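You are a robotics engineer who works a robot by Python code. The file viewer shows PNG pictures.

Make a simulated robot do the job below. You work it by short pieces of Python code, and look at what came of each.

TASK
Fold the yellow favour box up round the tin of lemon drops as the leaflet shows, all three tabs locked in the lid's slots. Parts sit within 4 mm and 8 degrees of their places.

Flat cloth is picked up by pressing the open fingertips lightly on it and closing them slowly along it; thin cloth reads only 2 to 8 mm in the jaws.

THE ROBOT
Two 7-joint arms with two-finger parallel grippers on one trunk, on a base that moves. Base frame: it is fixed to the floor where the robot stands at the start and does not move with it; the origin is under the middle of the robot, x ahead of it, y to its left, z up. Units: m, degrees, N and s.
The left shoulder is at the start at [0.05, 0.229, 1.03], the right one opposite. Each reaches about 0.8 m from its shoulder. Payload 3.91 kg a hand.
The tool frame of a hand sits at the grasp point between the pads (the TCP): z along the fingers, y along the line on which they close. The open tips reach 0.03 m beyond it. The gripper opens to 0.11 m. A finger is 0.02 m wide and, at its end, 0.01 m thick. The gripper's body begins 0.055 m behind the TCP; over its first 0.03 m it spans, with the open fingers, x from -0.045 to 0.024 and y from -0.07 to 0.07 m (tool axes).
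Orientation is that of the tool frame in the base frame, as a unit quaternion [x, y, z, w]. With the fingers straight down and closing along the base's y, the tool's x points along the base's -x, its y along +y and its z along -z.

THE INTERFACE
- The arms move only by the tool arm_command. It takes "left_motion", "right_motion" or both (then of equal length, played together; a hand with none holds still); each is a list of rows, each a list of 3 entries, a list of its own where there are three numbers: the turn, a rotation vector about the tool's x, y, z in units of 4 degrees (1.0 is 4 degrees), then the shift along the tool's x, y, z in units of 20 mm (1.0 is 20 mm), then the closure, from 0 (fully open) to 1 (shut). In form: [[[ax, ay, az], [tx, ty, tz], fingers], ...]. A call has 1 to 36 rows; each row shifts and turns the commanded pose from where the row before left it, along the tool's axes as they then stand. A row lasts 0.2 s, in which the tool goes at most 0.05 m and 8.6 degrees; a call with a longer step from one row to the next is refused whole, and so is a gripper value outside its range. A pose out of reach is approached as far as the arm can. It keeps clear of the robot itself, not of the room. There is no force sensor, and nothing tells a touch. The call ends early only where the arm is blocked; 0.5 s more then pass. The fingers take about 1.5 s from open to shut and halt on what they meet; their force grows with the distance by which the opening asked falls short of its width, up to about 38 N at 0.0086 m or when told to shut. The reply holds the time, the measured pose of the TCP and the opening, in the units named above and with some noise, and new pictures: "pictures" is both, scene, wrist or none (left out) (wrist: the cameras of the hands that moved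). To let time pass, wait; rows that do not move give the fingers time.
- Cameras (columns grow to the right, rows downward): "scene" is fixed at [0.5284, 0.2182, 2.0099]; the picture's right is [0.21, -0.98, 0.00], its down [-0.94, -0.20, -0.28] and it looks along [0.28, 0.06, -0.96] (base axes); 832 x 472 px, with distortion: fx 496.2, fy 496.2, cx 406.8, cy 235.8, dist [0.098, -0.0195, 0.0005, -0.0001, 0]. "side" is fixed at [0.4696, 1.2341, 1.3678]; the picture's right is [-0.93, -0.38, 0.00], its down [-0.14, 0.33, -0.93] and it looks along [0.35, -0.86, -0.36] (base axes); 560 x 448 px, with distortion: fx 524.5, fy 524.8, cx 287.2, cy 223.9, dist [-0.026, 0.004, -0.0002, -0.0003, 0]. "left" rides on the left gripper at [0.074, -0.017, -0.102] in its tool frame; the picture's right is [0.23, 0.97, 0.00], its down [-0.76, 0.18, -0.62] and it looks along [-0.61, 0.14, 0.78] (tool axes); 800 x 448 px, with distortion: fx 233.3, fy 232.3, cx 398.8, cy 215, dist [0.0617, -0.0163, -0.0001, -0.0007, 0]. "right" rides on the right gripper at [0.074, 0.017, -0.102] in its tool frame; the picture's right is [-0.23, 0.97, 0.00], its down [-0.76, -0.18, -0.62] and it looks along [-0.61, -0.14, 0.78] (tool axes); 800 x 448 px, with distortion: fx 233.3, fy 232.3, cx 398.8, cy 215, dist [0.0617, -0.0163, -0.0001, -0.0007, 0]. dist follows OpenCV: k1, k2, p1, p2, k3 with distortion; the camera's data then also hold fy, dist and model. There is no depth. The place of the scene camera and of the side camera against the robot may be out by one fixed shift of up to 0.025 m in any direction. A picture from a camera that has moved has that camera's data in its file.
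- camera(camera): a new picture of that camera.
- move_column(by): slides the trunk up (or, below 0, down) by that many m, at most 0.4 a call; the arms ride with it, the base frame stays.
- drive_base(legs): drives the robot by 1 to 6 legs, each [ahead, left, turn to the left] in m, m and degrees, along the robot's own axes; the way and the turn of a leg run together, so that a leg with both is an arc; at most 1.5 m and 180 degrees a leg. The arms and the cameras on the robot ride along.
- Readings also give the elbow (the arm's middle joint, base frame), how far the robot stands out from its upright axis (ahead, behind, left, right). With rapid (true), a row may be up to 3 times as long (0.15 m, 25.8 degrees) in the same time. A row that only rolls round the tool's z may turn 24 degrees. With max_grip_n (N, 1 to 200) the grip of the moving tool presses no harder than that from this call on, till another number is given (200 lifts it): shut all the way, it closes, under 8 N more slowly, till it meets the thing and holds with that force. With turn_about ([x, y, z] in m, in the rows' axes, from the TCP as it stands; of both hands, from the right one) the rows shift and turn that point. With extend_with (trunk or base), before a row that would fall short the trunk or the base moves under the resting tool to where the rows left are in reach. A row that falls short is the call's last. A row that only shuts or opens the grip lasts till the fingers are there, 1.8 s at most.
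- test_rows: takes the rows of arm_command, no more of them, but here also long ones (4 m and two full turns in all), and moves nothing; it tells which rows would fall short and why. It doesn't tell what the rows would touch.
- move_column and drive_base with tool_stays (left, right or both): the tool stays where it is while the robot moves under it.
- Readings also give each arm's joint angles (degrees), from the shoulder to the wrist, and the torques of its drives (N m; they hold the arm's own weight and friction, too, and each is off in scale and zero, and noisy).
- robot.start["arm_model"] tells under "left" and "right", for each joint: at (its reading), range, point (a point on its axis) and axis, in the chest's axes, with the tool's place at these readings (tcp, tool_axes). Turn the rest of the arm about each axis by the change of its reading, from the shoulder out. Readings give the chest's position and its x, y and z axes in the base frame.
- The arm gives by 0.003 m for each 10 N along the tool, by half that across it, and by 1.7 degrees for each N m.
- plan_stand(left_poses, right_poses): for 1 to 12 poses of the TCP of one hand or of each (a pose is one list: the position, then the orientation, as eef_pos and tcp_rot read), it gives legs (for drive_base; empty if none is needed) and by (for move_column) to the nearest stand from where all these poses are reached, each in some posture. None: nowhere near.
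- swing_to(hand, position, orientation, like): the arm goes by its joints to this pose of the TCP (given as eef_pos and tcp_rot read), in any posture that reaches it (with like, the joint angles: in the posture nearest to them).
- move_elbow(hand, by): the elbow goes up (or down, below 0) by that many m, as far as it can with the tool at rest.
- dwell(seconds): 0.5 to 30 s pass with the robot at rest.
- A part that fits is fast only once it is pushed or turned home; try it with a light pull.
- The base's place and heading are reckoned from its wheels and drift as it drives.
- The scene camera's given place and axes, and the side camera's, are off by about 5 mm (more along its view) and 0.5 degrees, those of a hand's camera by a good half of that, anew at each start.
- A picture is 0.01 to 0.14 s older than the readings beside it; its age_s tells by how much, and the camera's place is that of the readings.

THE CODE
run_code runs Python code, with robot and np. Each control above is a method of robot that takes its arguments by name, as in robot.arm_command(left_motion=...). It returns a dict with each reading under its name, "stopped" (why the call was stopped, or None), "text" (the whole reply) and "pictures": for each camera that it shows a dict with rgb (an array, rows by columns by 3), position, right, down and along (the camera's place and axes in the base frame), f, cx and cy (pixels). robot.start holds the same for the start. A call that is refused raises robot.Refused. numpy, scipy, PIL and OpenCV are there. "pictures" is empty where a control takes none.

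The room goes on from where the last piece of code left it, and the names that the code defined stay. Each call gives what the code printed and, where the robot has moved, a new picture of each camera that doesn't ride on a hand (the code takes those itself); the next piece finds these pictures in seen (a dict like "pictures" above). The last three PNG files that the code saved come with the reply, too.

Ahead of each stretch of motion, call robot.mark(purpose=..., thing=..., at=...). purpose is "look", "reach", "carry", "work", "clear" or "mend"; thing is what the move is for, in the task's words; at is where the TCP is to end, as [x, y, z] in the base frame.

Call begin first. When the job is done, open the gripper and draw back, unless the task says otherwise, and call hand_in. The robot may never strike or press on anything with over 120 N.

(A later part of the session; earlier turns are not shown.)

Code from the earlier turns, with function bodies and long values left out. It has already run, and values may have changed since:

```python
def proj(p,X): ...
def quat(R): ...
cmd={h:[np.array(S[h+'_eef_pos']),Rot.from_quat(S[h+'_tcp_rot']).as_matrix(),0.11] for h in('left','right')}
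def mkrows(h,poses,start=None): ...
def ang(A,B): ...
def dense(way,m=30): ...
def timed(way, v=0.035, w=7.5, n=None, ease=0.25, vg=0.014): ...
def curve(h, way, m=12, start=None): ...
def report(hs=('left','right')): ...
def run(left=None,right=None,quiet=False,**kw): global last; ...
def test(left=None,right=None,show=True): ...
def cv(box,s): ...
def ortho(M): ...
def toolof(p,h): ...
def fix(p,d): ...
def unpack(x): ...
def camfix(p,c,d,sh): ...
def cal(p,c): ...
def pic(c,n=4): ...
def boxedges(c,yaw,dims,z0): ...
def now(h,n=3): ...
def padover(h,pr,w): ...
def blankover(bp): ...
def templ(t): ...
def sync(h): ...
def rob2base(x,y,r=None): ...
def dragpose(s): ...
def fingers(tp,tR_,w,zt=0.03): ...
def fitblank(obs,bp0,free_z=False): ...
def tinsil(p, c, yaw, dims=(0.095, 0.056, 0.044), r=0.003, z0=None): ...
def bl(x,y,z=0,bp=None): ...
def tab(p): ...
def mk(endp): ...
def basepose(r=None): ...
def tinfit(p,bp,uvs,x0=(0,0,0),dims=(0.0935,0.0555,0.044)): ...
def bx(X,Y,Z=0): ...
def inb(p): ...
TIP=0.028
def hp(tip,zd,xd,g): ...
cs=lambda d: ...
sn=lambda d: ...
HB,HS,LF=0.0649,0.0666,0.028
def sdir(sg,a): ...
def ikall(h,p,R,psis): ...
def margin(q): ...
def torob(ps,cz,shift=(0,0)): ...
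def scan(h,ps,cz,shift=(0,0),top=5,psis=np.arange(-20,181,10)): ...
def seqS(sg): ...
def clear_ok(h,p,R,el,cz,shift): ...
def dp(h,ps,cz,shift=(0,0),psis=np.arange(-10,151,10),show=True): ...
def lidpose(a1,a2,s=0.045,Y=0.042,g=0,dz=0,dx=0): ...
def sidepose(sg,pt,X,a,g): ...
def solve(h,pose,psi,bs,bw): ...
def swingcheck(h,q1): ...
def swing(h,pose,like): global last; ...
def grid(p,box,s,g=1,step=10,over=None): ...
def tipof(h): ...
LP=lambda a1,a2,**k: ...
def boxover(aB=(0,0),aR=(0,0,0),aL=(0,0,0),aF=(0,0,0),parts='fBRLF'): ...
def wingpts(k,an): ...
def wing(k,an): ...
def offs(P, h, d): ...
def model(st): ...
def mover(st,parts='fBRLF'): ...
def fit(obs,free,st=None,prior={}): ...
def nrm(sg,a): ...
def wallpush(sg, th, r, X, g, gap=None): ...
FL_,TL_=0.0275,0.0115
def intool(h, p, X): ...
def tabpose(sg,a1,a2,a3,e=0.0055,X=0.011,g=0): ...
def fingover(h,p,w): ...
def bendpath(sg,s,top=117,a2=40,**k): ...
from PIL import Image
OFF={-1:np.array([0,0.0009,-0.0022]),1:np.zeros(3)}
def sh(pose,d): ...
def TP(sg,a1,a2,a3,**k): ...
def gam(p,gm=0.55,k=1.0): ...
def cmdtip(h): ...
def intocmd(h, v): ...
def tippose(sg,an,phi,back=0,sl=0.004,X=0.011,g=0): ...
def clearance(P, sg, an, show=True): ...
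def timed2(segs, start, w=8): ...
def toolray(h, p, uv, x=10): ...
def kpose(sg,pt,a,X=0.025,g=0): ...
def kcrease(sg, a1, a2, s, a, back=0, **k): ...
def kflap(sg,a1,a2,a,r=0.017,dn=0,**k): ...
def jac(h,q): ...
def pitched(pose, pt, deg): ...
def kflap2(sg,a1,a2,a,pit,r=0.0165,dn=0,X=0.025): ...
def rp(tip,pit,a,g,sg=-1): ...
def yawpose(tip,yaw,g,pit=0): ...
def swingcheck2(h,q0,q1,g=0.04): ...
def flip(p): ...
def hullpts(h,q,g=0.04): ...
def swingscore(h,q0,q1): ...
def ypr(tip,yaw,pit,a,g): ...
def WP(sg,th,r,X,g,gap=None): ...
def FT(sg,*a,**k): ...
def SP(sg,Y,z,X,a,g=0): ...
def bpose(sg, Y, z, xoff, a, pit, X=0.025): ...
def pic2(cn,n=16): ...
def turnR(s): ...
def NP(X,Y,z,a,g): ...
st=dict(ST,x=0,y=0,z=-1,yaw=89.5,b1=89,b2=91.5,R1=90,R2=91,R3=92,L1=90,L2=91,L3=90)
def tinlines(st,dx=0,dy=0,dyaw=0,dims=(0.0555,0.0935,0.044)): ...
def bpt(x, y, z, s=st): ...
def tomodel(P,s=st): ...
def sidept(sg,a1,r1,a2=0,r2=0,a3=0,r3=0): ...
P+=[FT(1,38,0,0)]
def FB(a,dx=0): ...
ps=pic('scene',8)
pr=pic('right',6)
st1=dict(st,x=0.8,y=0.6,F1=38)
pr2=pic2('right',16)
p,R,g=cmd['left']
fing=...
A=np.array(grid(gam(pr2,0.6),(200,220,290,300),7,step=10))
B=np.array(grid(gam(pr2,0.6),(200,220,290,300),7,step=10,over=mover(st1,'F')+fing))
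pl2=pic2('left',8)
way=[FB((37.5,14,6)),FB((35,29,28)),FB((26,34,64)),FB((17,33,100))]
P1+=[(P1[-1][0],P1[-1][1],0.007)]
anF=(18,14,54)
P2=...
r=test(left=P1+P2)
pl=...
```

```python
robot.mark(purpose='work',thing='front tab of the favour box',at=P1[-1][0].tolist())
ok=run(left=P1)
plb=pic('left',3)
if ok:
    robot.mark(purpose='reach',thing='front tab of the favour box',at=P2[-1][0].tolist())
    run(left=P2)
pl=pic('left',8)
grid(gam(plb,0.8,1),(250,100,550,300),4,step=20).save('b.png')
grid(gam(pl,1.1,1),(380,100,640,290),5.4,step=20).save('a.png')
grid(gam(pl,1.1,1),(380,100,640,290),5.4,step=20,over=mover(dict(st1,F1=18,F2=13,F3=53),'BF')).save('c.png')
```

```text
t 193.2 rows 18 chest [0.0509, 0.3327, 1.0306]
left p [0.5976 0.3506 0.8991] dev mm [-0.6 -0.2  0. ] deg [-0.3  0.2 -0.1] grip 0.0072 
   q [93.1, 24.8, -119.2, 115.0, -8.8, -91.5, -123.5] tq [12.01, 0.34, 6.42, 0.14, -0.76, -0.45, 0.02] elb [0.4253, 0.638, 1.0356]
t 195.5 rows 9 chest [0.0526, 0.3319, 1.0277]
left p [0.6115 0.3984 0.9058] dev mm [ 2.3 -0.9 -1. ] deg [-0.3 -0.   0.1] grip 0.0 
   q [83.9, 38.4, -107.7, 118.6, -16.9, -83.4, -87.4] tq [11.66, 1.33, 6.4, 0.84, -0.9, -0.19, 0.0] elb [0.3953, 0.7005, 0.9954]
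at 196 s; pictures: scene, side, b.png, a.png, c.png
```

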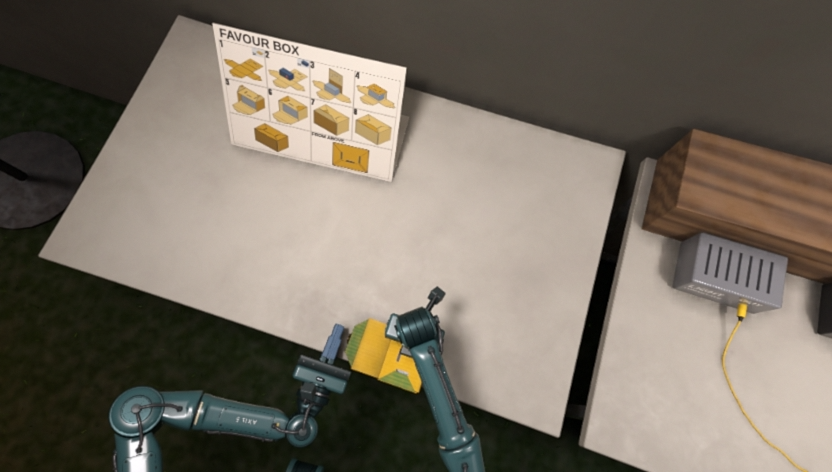

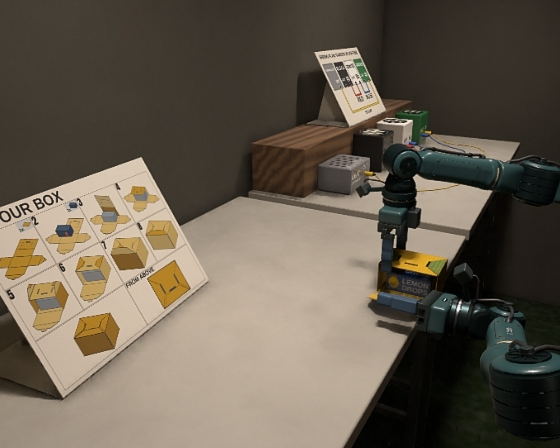

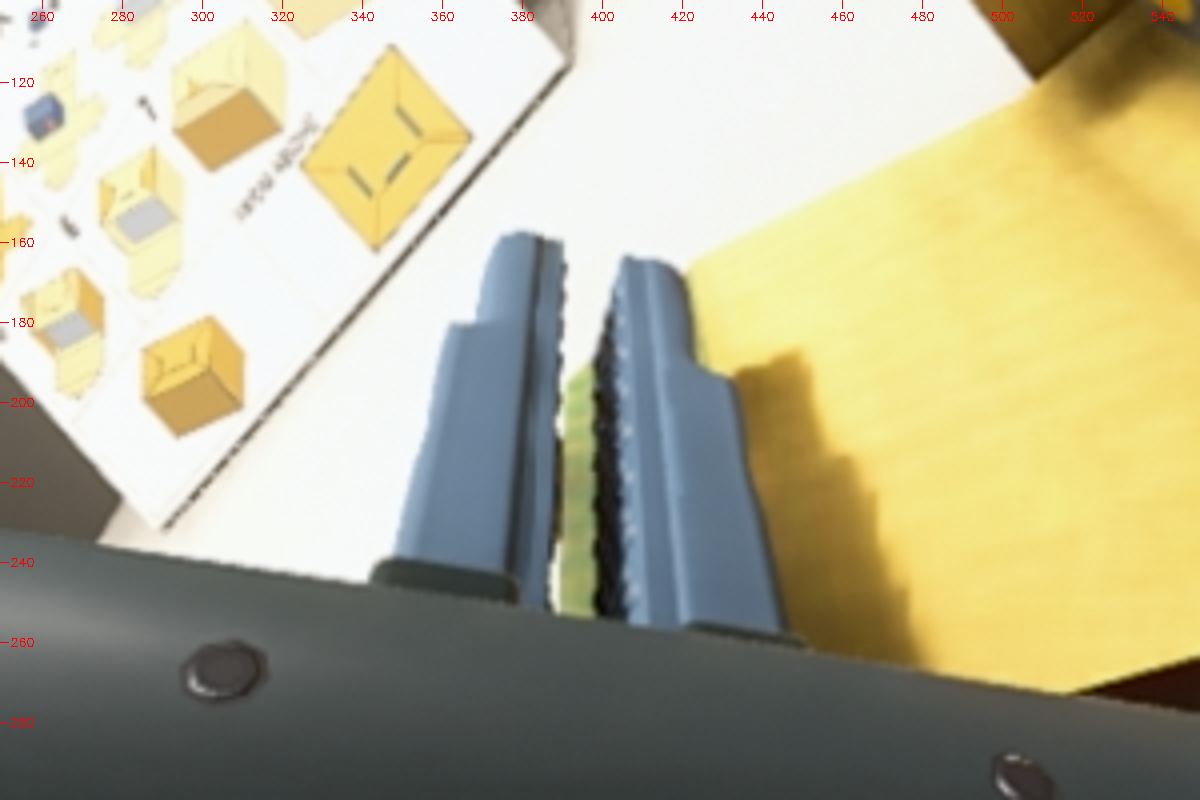

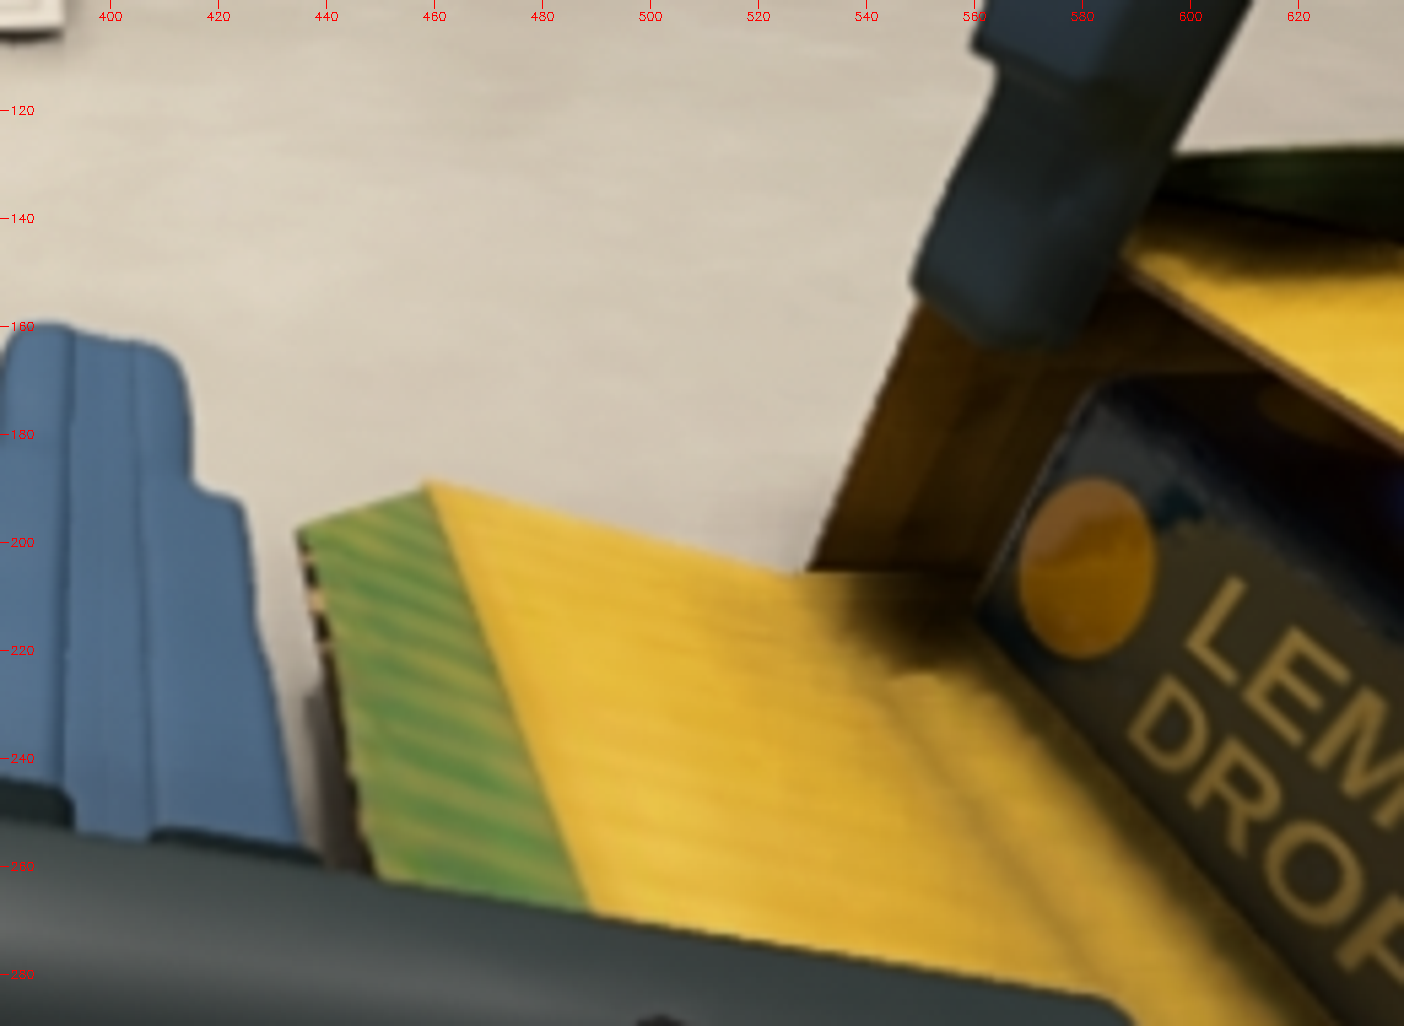

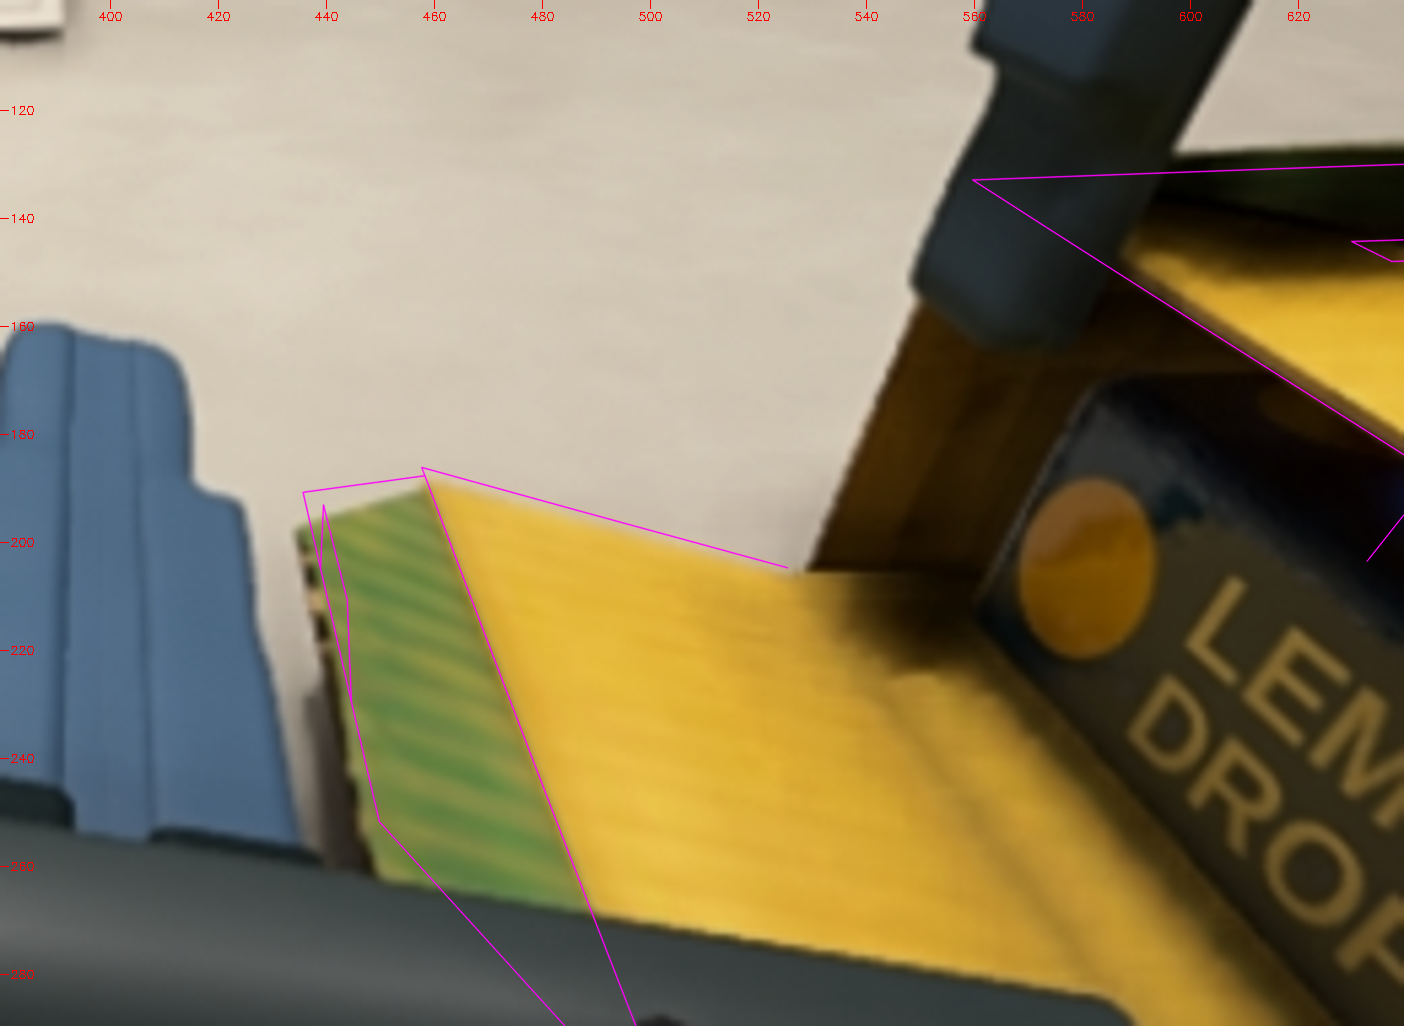

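```python
pl2=pic2('left',12);pr2=pic2('right',12)
grid(gam(pl2,0.9,1),(420,180,480,270),12,step=10).save('a.png')
grid(gam(pr2,1.1),(220,130,350,280),8,step=10).save('b.png')
grid(gam(pl2,0.7,1.1),(500,90,800,330),4.5,step=20,over=mover(st1,'Bf')).save('c.png')
```

```text
at 196 s; pictures: a.png, b.png, c.png
```

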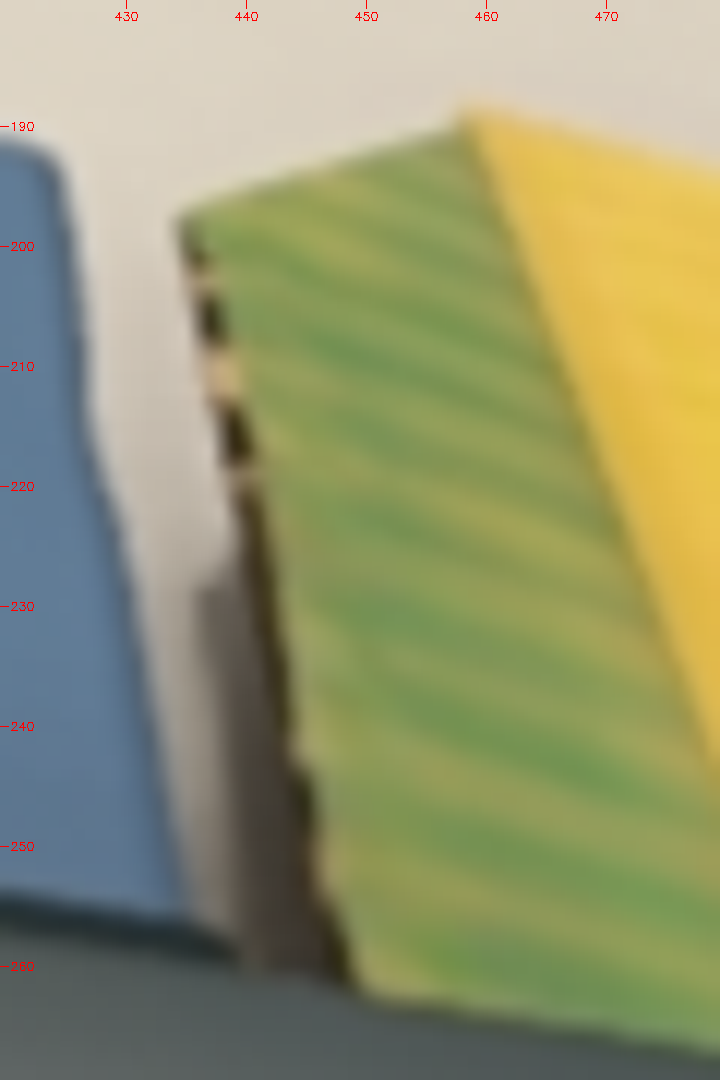

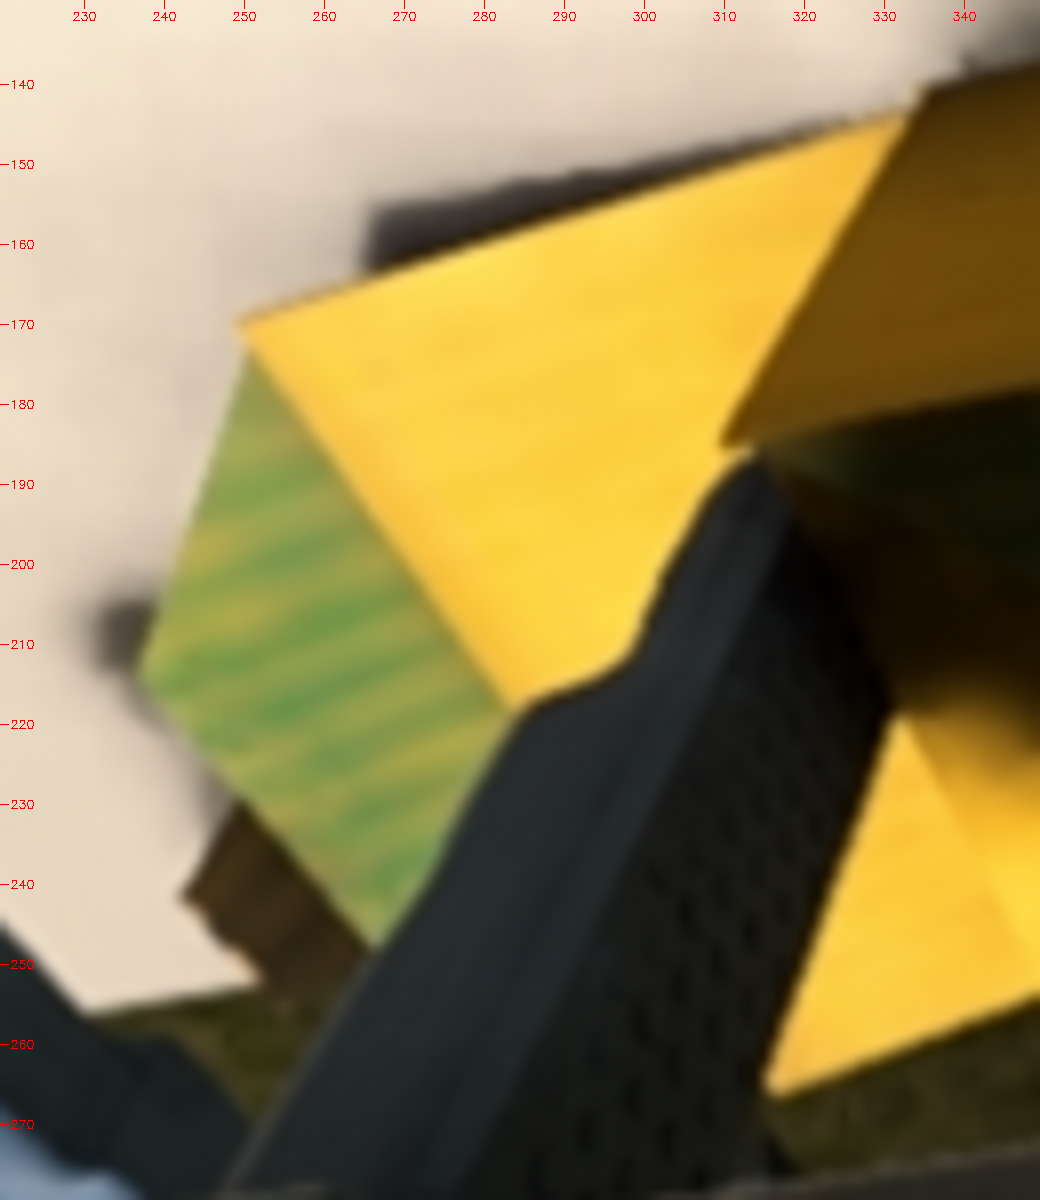

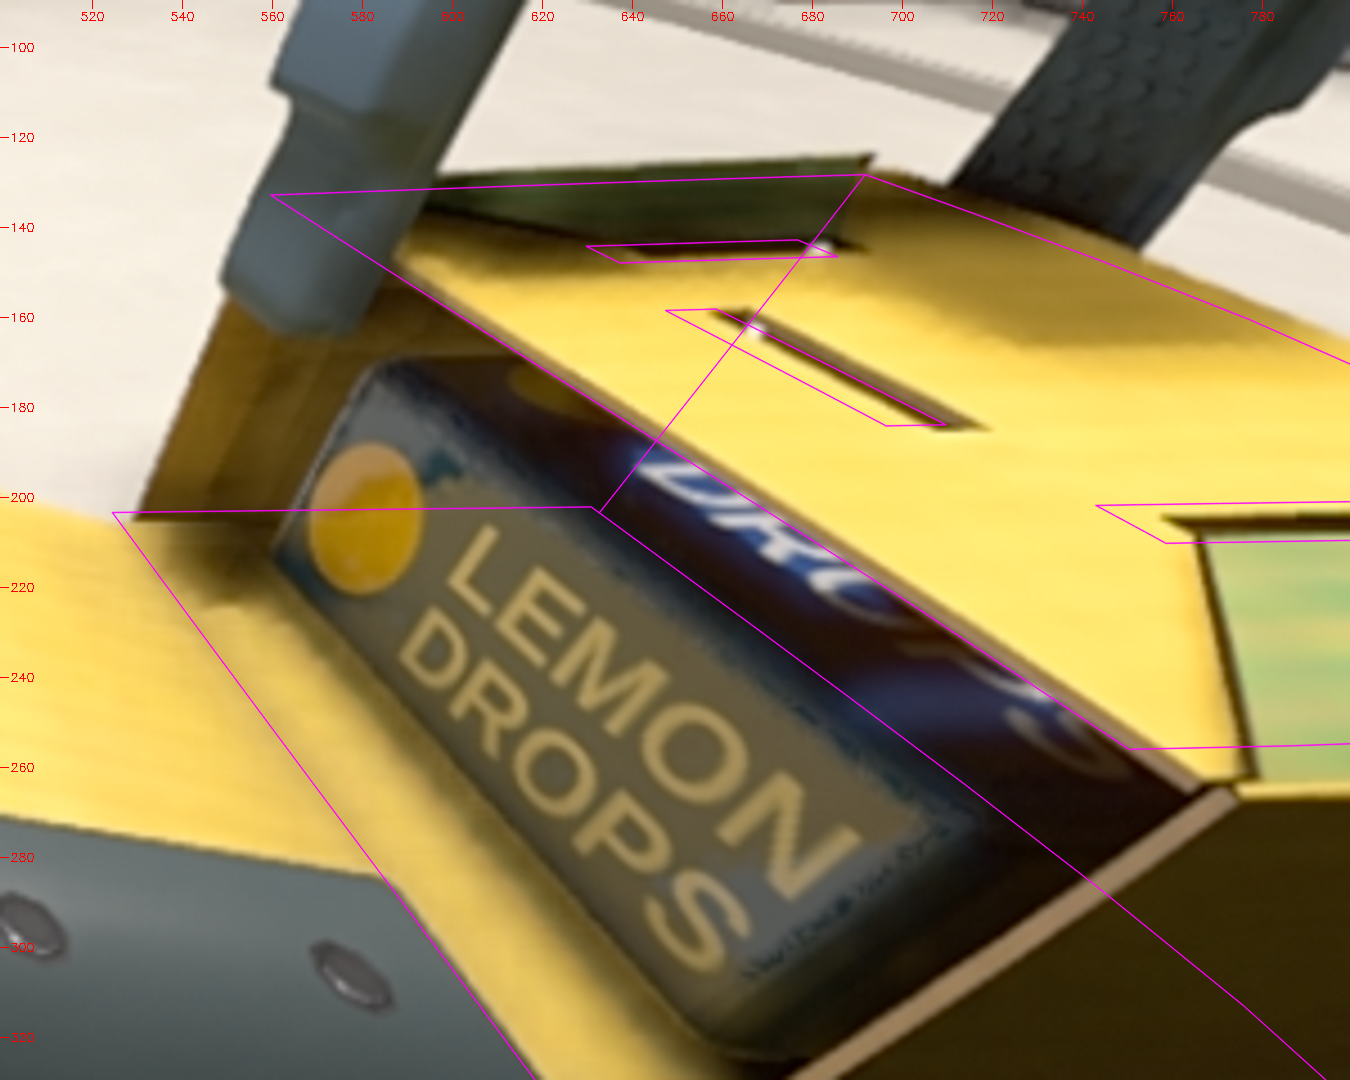

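```python
c=cv((380,100,640,290),5.4);c1=cv((420,180,480,270),12);c3=cv((500,90,800,330),4.5);c2=cv((220,130,350,280),8)
oL={'Fw-':c1(462,98),'Fh-':c(792,575),'Ff-':c1(178,215),'Ft-':c1(205,283),'Ft+':c1(240,478),'Sf1r':c3(708,313),'Sf0r':c3(752,310),'Sf1l':c3(942,432),'Sf0l':c3(992,430),'Bel':c3(1200,785),'Si1l':c3(1160,517),'Btr':c3(868,168)}
oR={'Fw-':c2(235,320),'Ff-':c2(140,665),'Fb-':c2(243,800),'Ft-':c2(178,897),'Fw+':c2(768,1098),'Fh-':c2(912,107)}
s0=dict(st1,F1=17,F2=10,F3=50)
sL=fit([(pl2,oL)],['x','y','z','yaw','F1','F2','F3','b1','b2'],s0,prior={'x':(0,3),'y':(0,3),'z':(-1,2),'b1':(89,1),'b2':(91.5,1)})
D=model(sL)
for kk in oL: print(kk,intocmd('left',intool('left',pl2,D[kk])).round(1),(proj(pl2,[D[kk]])[0]-oL[kk]).round(1))
for P_ in [(45.4,0,0),(0,0,0)]: print(P_,intocmd('left',intool('left',pl2,bpt(*P_,s=sL))).round(1))
sR=fit([(pr2,oR)],['x','y','z','yaw','F1','F2','F3'],s0,prior={'x':(0,3),'y':(0,3),'z':(-1,2),'yaw':(89.5,1)})
D=model(sR)
for kk in oR: print(kk,intocmd('right',intool('right',pr2,D[kk])).round(1),(proj(pr2,[D[kk]])[0]-oR[kk]).round(1))
grid(gam(pl2,0.7,1.1),(420,100,800,335),3.7,step=20,over=mover(sL,'BfF')+tinlines(sL)).save('c.png')
```

```text
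rms 1.24 x=-1.2±0.5 y=-0.6±0.4 z=0.0±0.3 yaw=90.6±0.2 F1=17.6±0.6 F2=5.0±2.1 F3=52.9±3.5 b1=88.2±0.5 b2=93.1±0.6
Fw- [ 56.5 110.6  19.5] [0.4 0.3]
Fh- [57.3 47.2 -0.8] [ 0.9 -0.5]
Ff- [ 27.2 135.6  30.3] [-0.3  0.2]
Ft- [  6.6 138.2  41.5] [-1.  -1.5]
Ft+ [-11.6 138.   41.5] [0.8 1.1]
Sf1r [13.1 18.3 62.7] [-2.4  0.7]
Sf0r [13.2 12.3 62.8] [-0.8  0.8]
Sf1l [-14.9  17.9  62.8] [-2.   0.7]
Sf0l [-14.8  11.9  62.9] [0.2 0.6]
Bel [-59.9  41.7  62.4] [ 2.9 -1.5]
Si1l [-29.4  12.1  62.9] [-1.8 -0.2]
Btr [ 58.6 -45.9  63.8] [3.2 0.3]
(45.4, 0, 0) [-1.4 46.5 -0.6]
(0, 0, 0) [-0.8  1.1 -0.8]
rms 0.55 x=-2.1±0.7 y=2.0±0.8 z=-1.5±1.6 yaw=89.8±0.3 F1=18.1±1.5 F2=5.0±3.1 F3=53.3±4.8
Fw- [ 57.9 110.7  18.1] [0.3 0.4]
Ff- [ 29.  136.1  28.9] [-1.   0.8]
Fb- [ 11.6 136.2  29. ] [-0.5 -0.6]
Ft- [  8.4 138.9  40.1] [ 0.  -0.5]
Fw+ [-59.5 111.1  18.4] [ 1.1 -0.5]
Fh- [57.6 47.3 -2.5] [0.4 0.1]
at 196 s; pictures: c.png
```

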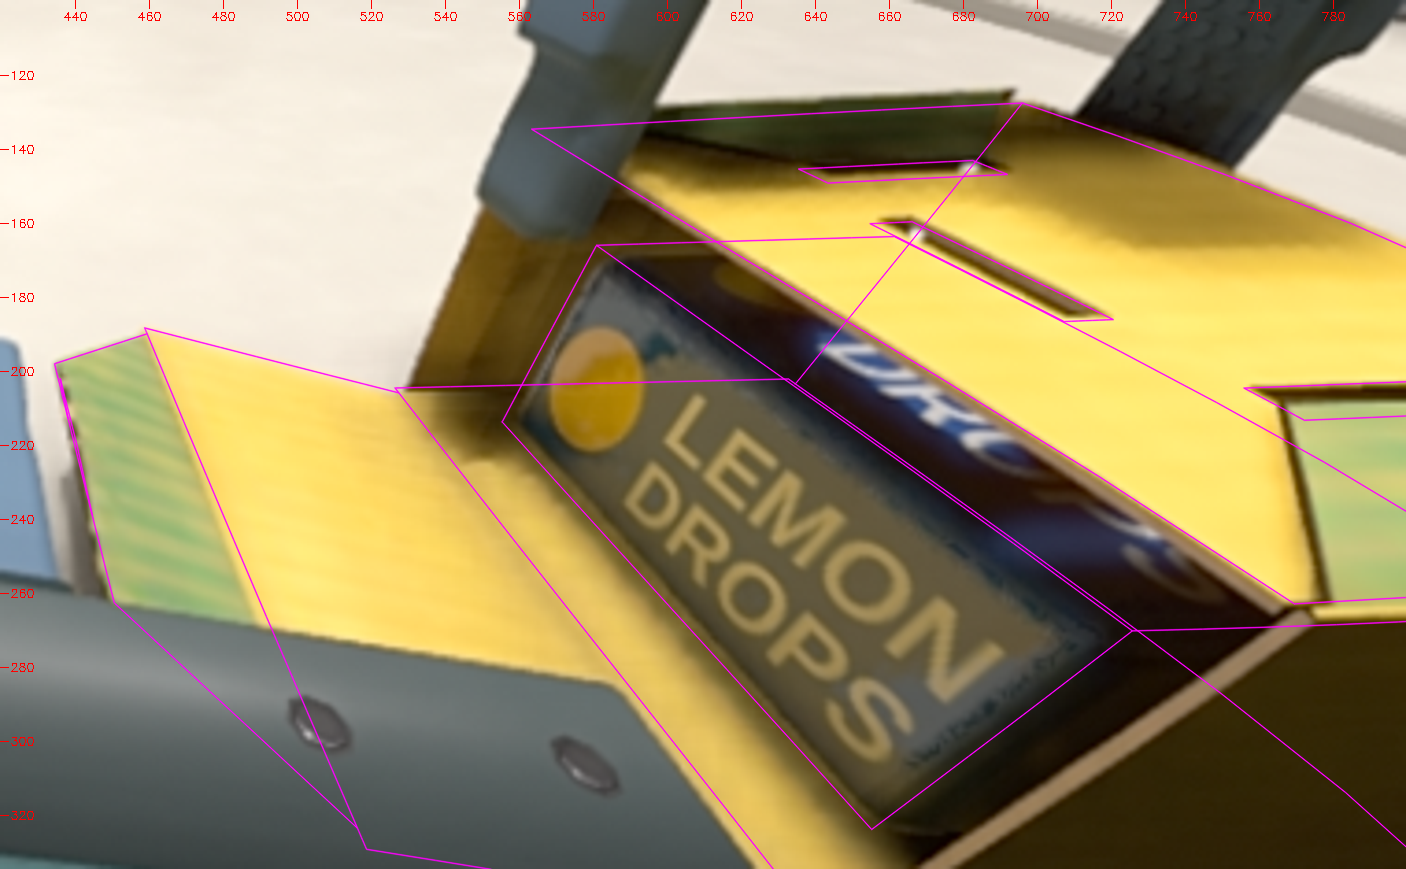

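```python
from scipy.optimize import minimize
Ls=np.array([HS,FL_,TL_])*1000
def chain(th):
    a=np.radians(np.cumsum(th));return np.cumsum(Ls[:,None]*np.c_[np.cos(a),np.sin(a)],0)
def simpress(path,rest,K,mu,n=12):
    # path: [(angles,phi,sl)], returns the tip's place on the face (mm from its middle; + is outward/down) and the angles
    th=np.array(rest,float);tp=th.copy();anc=None;out=[]
    W=[]
    for an,ph,sl in path:
        t=chain(an)[2];nn=np.array([cs(ph),sn(ph)]);tt=np.array([sn(ph),-cs(ph)]);W.append(np.r_[t-sl*tt,ph])
    W=np.array(W)
    for i in range(len(W)-1):
        for f in np.linspace(0,1,n+1)[1:]:
            w=W[i]+(W[i+1]-W[i])*f;c0=w[:2];nn=np.array([cs(w[2]),sn(w[2])]);tt=np.array([sn(w[2]),-cs(w[2])])
            if anc is None: anc=(chain(th)[2]-c0)@tt
            N=0
            for it in range(6):
                def E(x):
                    P_=chain(x);d=x-tp
                    e=0
                    for j in range(3):
                        hi=max(tp[j]/0.6+12-tp[j],12);dj=d[j]
                        e+=K[j]*(0.5*dj*dj if -10<=dj<=hi else (50+10*(-dj-10) if dj<-10 else 0.5*hi*hi+hi*(dj-hi)+0.2*(dj-hi)**2))
                    pen=max((P_[2]-c0)@nn,0);s=(P_[2]-c0)@tt-anc;lim=mu*N
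                    kt=2000
                    e+=1000*pen**2+(0.5*kt*s*s if abs(s)*kt<lim else lim*abs(s)-0.5*lim*lim/kt)+1000*(min(P_[0,1],0)**2+min(P_[1,1],0)**2)
                    return e
                th=minimize(E,th,method='BFGS').x;N=0.5*N+0.5*2000*max((chain(th)[2]-c0)@nn,0) if it else 2000*max((chain(th)[2]-c0)@nn,0)
            s=(chain(th)[2]-c0)@tt;anc=s-np.clip(s-anc,-mu*N/2000,mu*N/2000)
            for j in range(3):
                tp[j]=max(tp[j],0.6*(th[j]-12));tp[j]=min(tp[j],th[j]+10)
        out.append(f'{s:.0f}{tuple(th.round().astype(int).tolist())}')
    return ' '.join(out)
old=[((18.9,12.2,52),47,2),((10,17,68),46,2),((3,17,86),45,2),((0,11,102),46,2),((0,3,121),58,2),((0,0,143),76,2),((0,0,165),90,2)]
r0=(17.7,5,53)
new1=[(r0,42,0),((10,8,68),42,0),((3,9,84),42,0),((0,5,100),45,0.5),((0,1,121),58,1.5),((0,0,143),76,2),((0,0,165),90,2)]
new2=[(r0,38,-1),((10,6,64),38,-1),((3,6,78),39,-1),((0,3,97),44,0),((0,0,121),58,1),((0,0,143),76,2),((0,0,165),90,2)]
for nm,pa,rs,Ks in[('old',old,old[0][0],[(3.5,3.3,1),(1,1,1)]),('new1',new1,r0,[(4.8,4.6,1),(1,1,1)]),('new2',new2,r0,[(4.8,4.6,1),(1,1,1)])]:
    for K in Ks:
        for mu in(0.15,0.4,0.9): print(nm,K,mu,simpress(pa,rs,K,mu,n=6))
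```

```text
old (3.5, 3.3, 1) 0.15 7(9, 12, 61) 14(0, 10, 60) 8(0, 0, 91) 4(0, 0, 116) 2(0, 0, 141) 2(0, 0, 164)
old (3.5, 3.3, 1) 0.4 1(11, 17, 71) 10(0, 15, 67) 9(0, 0, 90) 4(0, 0, 115) 2(0, 0, 141) 2(0, 0, 164)
old (3.5, 3.3, 1) 0.9 1(11, 17, 71) 1(2, 22, 83) 1(0, 14, 102) 1(0, 7, 124) 1(0, 5, 149) 2(0, 0, 164)
old (1, 1, 1) 0.15 10(8, 12, 54) 16(0, 8, 55) 9(0, 0, 91) 4(0, 0, 116) 2(0, 0, 141) 2(0, 0, 164)
old (1, 1, 1) 0.4 6(8, 18, 58) 14(0, 10, 60) 9(0, 0, 90) 4(0, 0, 115) 2(0, 0, 141) 2(0, 0, 164)
old (1, 1, 1) 0.9 1(9, 24, 62) 1(0, 30, 71) 1(0, 14, 102) 1(0, 7, 124) 2(0, 0, 142) 2(0, 0, 164)
new1 (4.8, 4.6, 1) 0.15 3(10, 5, 64) 11(1, 3, 59) 4(0, 0, 94) 2(0, 0, 118) 2(0, 0, 142) 2(0, 0, 164)
new1 (4.8, 4.6, 1) 0.4 -1(11, 7, 72) 5(2, 6, 74) 4(0, 0, 93) 2(0, 0, 118) 2(0, 0, 142) 2(0, 0, 164)
new1 (4.8, 4.6, 1) 0.9 -1(11, 7, 72) -1(4, 9, 87) -1(0, 9, 102) -1(0, 8, 127) 2(0, 0, 142) 2(0, 0, 164)
new1 (1, 1, 1) 0.15 7(9, 4, 55) 12(0, 3, 54) 4(0, 0, 94) 2(0, 0, 118) 2(0, 0, 142) 2(0, 0, 164)
new1 (1, 1, 1) 0.4 4(8, 9, 59) 11(0, 4, 56) 4(0, 0, 93) 2(0, 0, 118) 2(0, 0, 142) 2(0, 0, 164)
new1 (1, 1, 1) 0.9 -1(9, 15, 63) -1(0, 22, 72) -1(0, 9, 102) -1(0, 8, 127) 2(0, 0, 142) 2(0, 0, 164)
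new2 (4.8, 4.6, 1) 0.15 -2(11, 5, 66) 6(1, 3, 61) 2(0, 0, 93) 1(0, 0, 120) 2(0, 0, 142) 2(0, 0, 164)
new2 (4.8, 4.6, 1) 0.4 -3(11, 6, 67) -3(3, 8, 80) -1(0, 6, 98) 1(0, 0, 120) 2(0, 0, 142) 2(0, 0, 164)
new2 (4.8, 4.6, 1) 0.9 -3(11, 6, 67) -3(3, 8, 80) -3(0, 8, 100) -3(0, 9, 129) 2(0, 0, 142) 2(0, 0, 164)
new2 (1, 1, 1) 0.15 3(9, 5, 56) 8(0, 3, 54) 2(0, 0, 93) 1(0, 0, 120) 2(0, 0, 142) 2(0, 0, 164)
new2 (1, 1, 1) 0.4 -3(9, 12, 61) 7(0, 5, 57) 2(0, 0, 92) 1(0, 0, 119) 2(0, 0, 142) 2(0, 0, 164)
new2 (1, 1, 1) 0.9 -3(9, 12, 61) -3(0, 19, 67) -3(0, 8, 100) -3(0, 9, 129) 2(0, 0, 142) 2(0, 0, 164)
at 196 s; pictures: none, as the robot has not moved
```

```python
OFF[1]=np.array([-0.001,0.0012,-0.0012])
TF=[(r0,38,-1),((10,5.5,63),38,-1),((3,5,75),39,-1),((0,3,96),44,0),((0,0,121),58,1),((0,0,143),76,2),((0,0,165),90,2)]
def TF_(i,back=0):
    an,ph,sl=TF[i];return sh(tippose(1,an,ph,sl=sl/1000,X=0.017,back=back),[0,0,-0.0008*min(i,3)/3])
w0=[SP(1,158,55,17,248),TF_(0,0.006)]
P1=timed2([(w0,0.010),([TF_(i) for i in range(3)],0.006),([TF_(i) for i in range(3,7)],0.0035)],tuple(cmd['left']))
clearance(P1,1,r0);r=test(left=P1)
print([(inb(p+TIP*R[:,2])*1000).round(1).tolist() for p,R,g in P1])
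print('low thick',[round(min(inb(p+R@[sx*.01,sy*.0135,-0.01])[2] for sx in(1,-1) for sy in(1,-1))*1000+2.3,1) for p,R,g in P1])
```

```text
12.2/44.3 10.7/45.8 9.3/46.0 8.8/43.9 9.4/41.9 10.6/40.2 11.3/38.7 10.4/37.0 7.1/34.8 1.3/31.6 0.0/25.8 0.0/20.0 0.0/14.0 0.0/8.1 1.4/4.6 1.1/2.8 0.0/2.7 0.0/3.2 0.0/3.8 0.0/4.5 0.0/4.7 0.0/4.1 1.0/3.9
every row is in reach
[[17.6, 163.2, 54.8], [17.2, 162.7, 54.7], [16.7, 161.8, 54.5], [16.3, 160.8, 54.3], [16.1, 159.6, 53.9], [15.9, 158.5, 53.6], [15.9, 157.6, 53.2], [16.0, 155.9, 52.3], [16.0, 152.5, 50.5], [16.0, 147.6, 47.3], [16.0, 148.3, 41.5], [16.0, 149.8, 35.7], [16.0, 150.3, 29.7], [16.0, 150.6, 23.7], [16.0, 149.5, 20.1], [16.0, 146.7, 18.2], [16.0, 143.2, 17.7], [16.0, 139.7, 17.4], [16.0, 136.3, 16.8], [16.0, 133.1, 16.0], [16.0, 130.2, 14.5], [16.0, 128.2, 12.4], [16.0, 127.6, 11.6]]
low thick [np.float64(44.6), np.float64(45.9), np.float64(46.1), np.float64(44.1), np.float64(42.4), np.float64(40.8), np.float64(39.5), np.float64(38.1), np.float64(36.0), np.float64(32.8), np.float64(27.0), np.float64(21.2), np.float64(15.2), np.float64(9.2), np.float64(5.7), np.float64(3.8), np.float64(3.7), np.float64(4.0), np.float64(4.4), np.float64(4.9), np.float64(4.9), np.float64(4.2), np.float64(3.9)]
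at 196 s; pictures: scene, side
```

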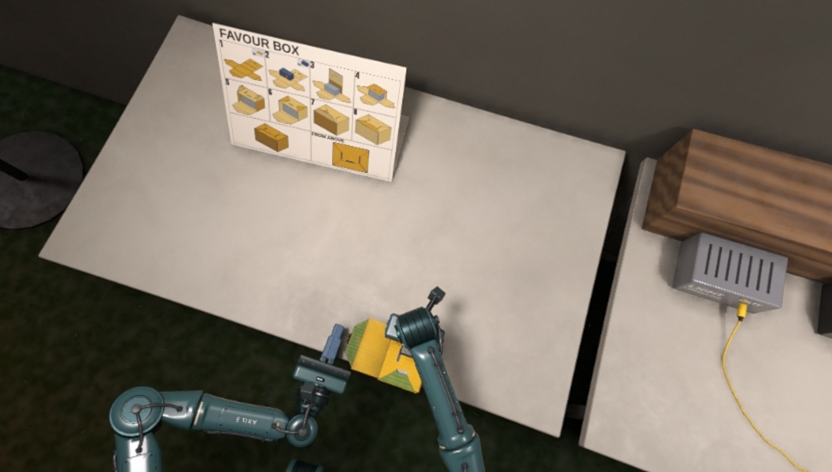

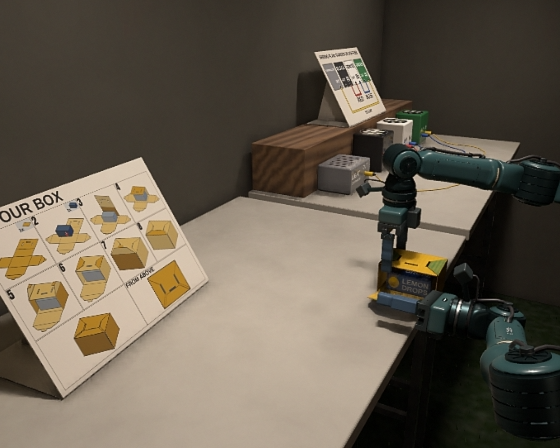

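```python
robot.mark(purpose='work',thing='front tab of the favour box',at=P1[-1][0].tolist())
run(left=P1)
pp=pic('left',6);pr=pic('right',6)
s2=dict(sL,F1=0,F2=0,F3=165)
A=np.array(grid(gam(pp,1.0,1),(320,130,480,270),5,step=20));B=np.array(grid(gam(pp,1.0,1),(320,130,480,270),5,step=20,over=mover(s2,'F')))
Image.fromarray(np.hstack([A,B])).save('a.png')
grid(gam(pr,1.0),(220,130,350,280),6,step=10).save('b.png')
```

```text
t 200.5 rows 23 chest [0.0537, 0.3324, 1.0297]
left p [0.6026 0.3645 0.8628] dev mm [-1.2  0.6 -0.8] deg [0.  0.  0.1] grip 0.0 
   q [74.6, 31.2, -105.0, 112.3, -22.7, -86.2, -74.4] tq [10.54, -0.14, 5.76, 1.54, -0.66, 0.01, 0.02] elb [0.4012, 0.6738, 0.9512]
at 201 s; pictures: scene, side, a.png, b.png
```

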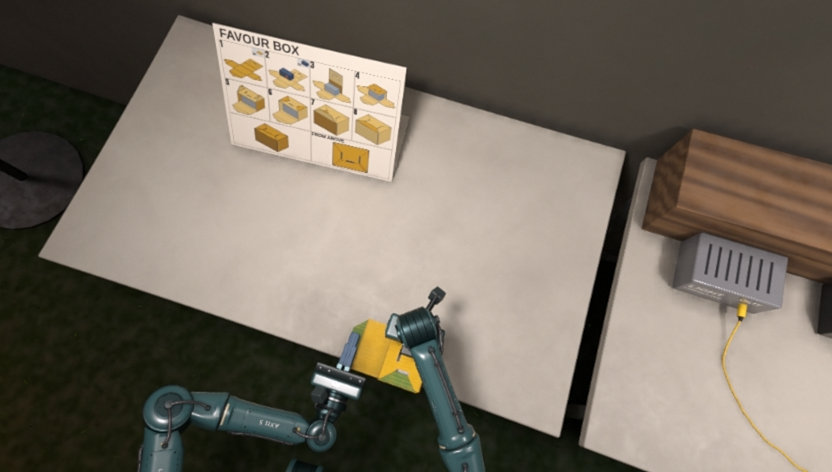

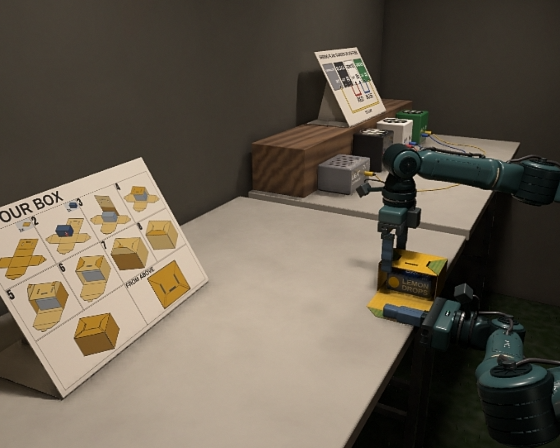

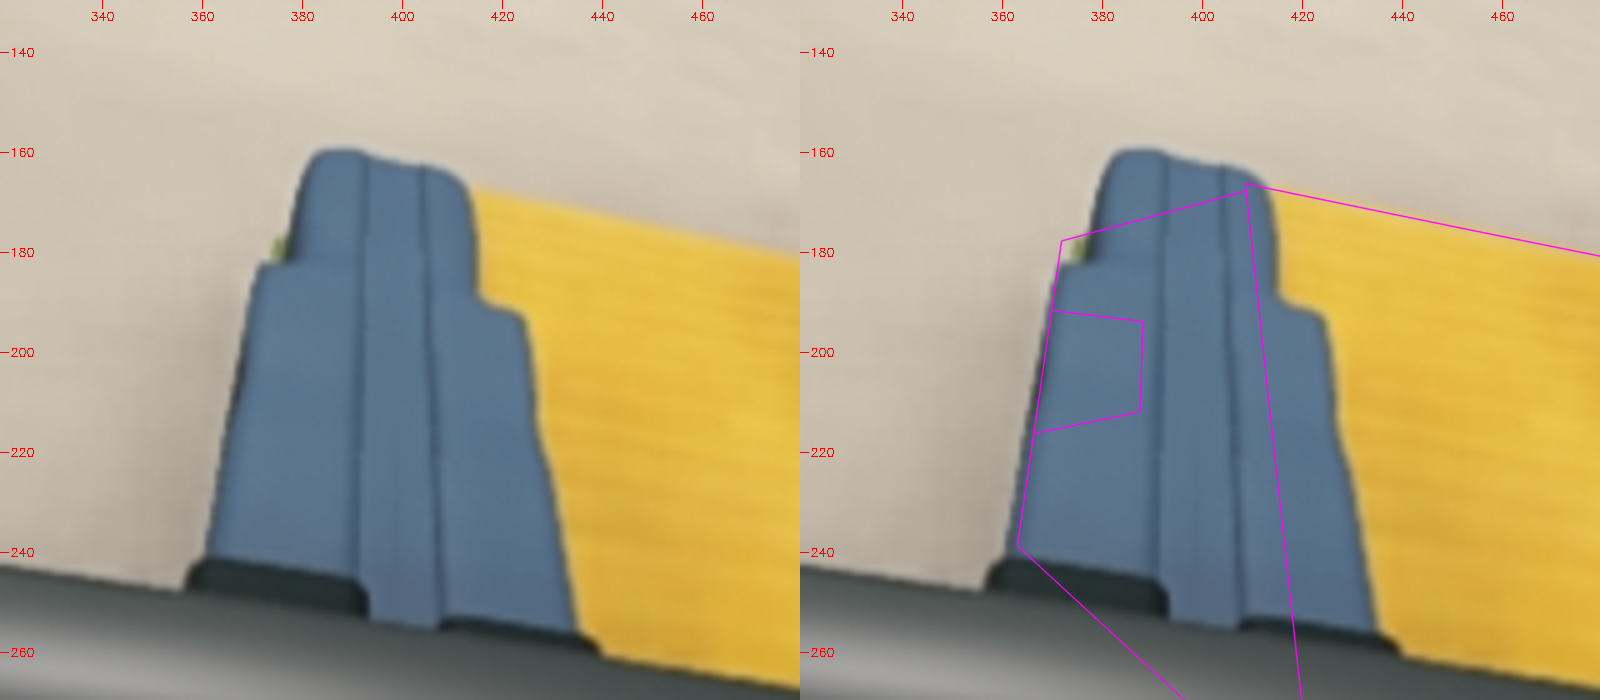

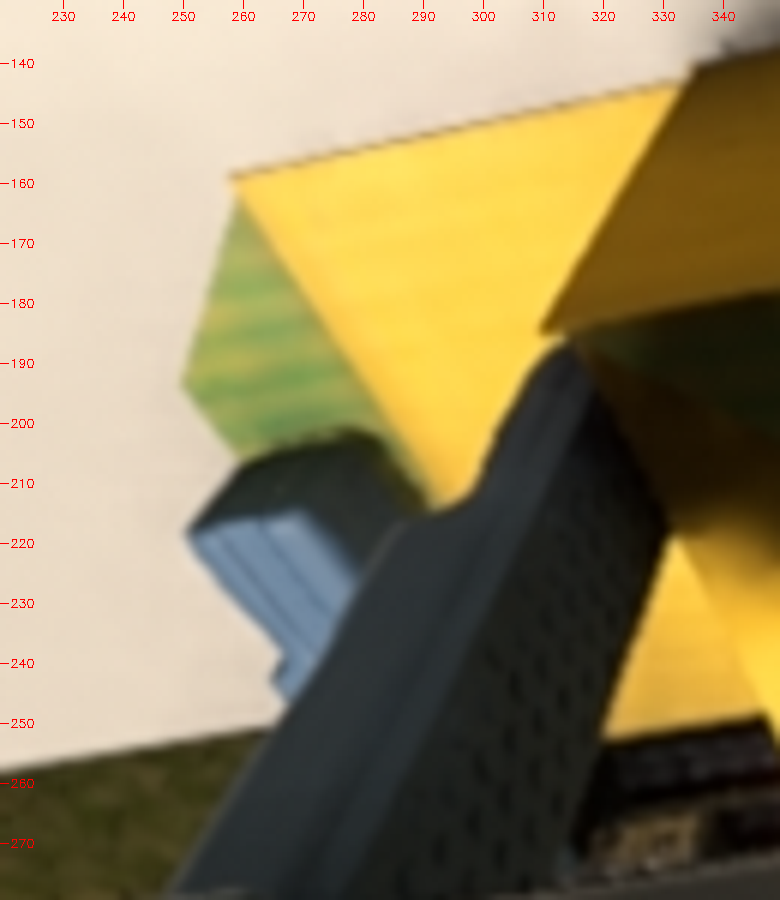

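```python
OFF[1]=np.array([-0.001,0.0010,-0.0016]);kwF=dict(X=0.017,sl=0.002)
up1=[tippose(1,(0,0,140),90,**kwF),tippose(1,(0,2,112),90,back=0.0005,**kwF),tippose(1,(5,5,97),90,back=0.001,**kwF)]
up2=[tippose(1,(9.5,8,92),92,back=0.009,**kwF),SP(1,155.5,47,17.5,298),SP(1,163,23,18,318)]
P3=timed2([(up1,0.005),(up2,0.011)],tuple(cmd['left']))
clearance(P3,1,(9.5,6,92));r=test(left=P3)
if 'every row is in reach' in r['text']:
    robot.mark(purpose='reach',thing='front flap of the favour box',at=P3[-1][0].tolist())
    run(left=P3)
    pl=pic('left',8);pr=pic('right',8)
    grid(gam(pl,1.0,1),(400,100,640,280),5.5,step=20).save('a.png')
    grid(gam(pr,1.0),(230,130,350,280),7,step=10).save('b.png')
```

```text
0.0/5.0 0.0/8.3 0.0/11.8 0.0/16.5 0.0/21.5 0.0/29.4 10.4/39.8 9.5/37.6 5.1/35.1 10.9/32.5 13.0/27.3 9.7/16.6 8.3/8.5 7.9/5.9
every row is in reach
t 203.8 rows 14 chest [0.0525, 0.3317, 1.0266]
left p [0.6076 0.3994 0.8723] dev mm [-0.9 -0.6 -1.1] deg [ 0.1 -0.3  0.1] grip 0.0 
   q [89.2, 33.8, -120.5, 115.9, -17.3, -86.6, -110.9] tq [11.6, -0.02, 6.11, 0.45, -0.85, -0.42, 0.04] elb [0.4072, 0.6851, 1.0112]
at 204 s; pictures: scene, side, a.png, b.png
```

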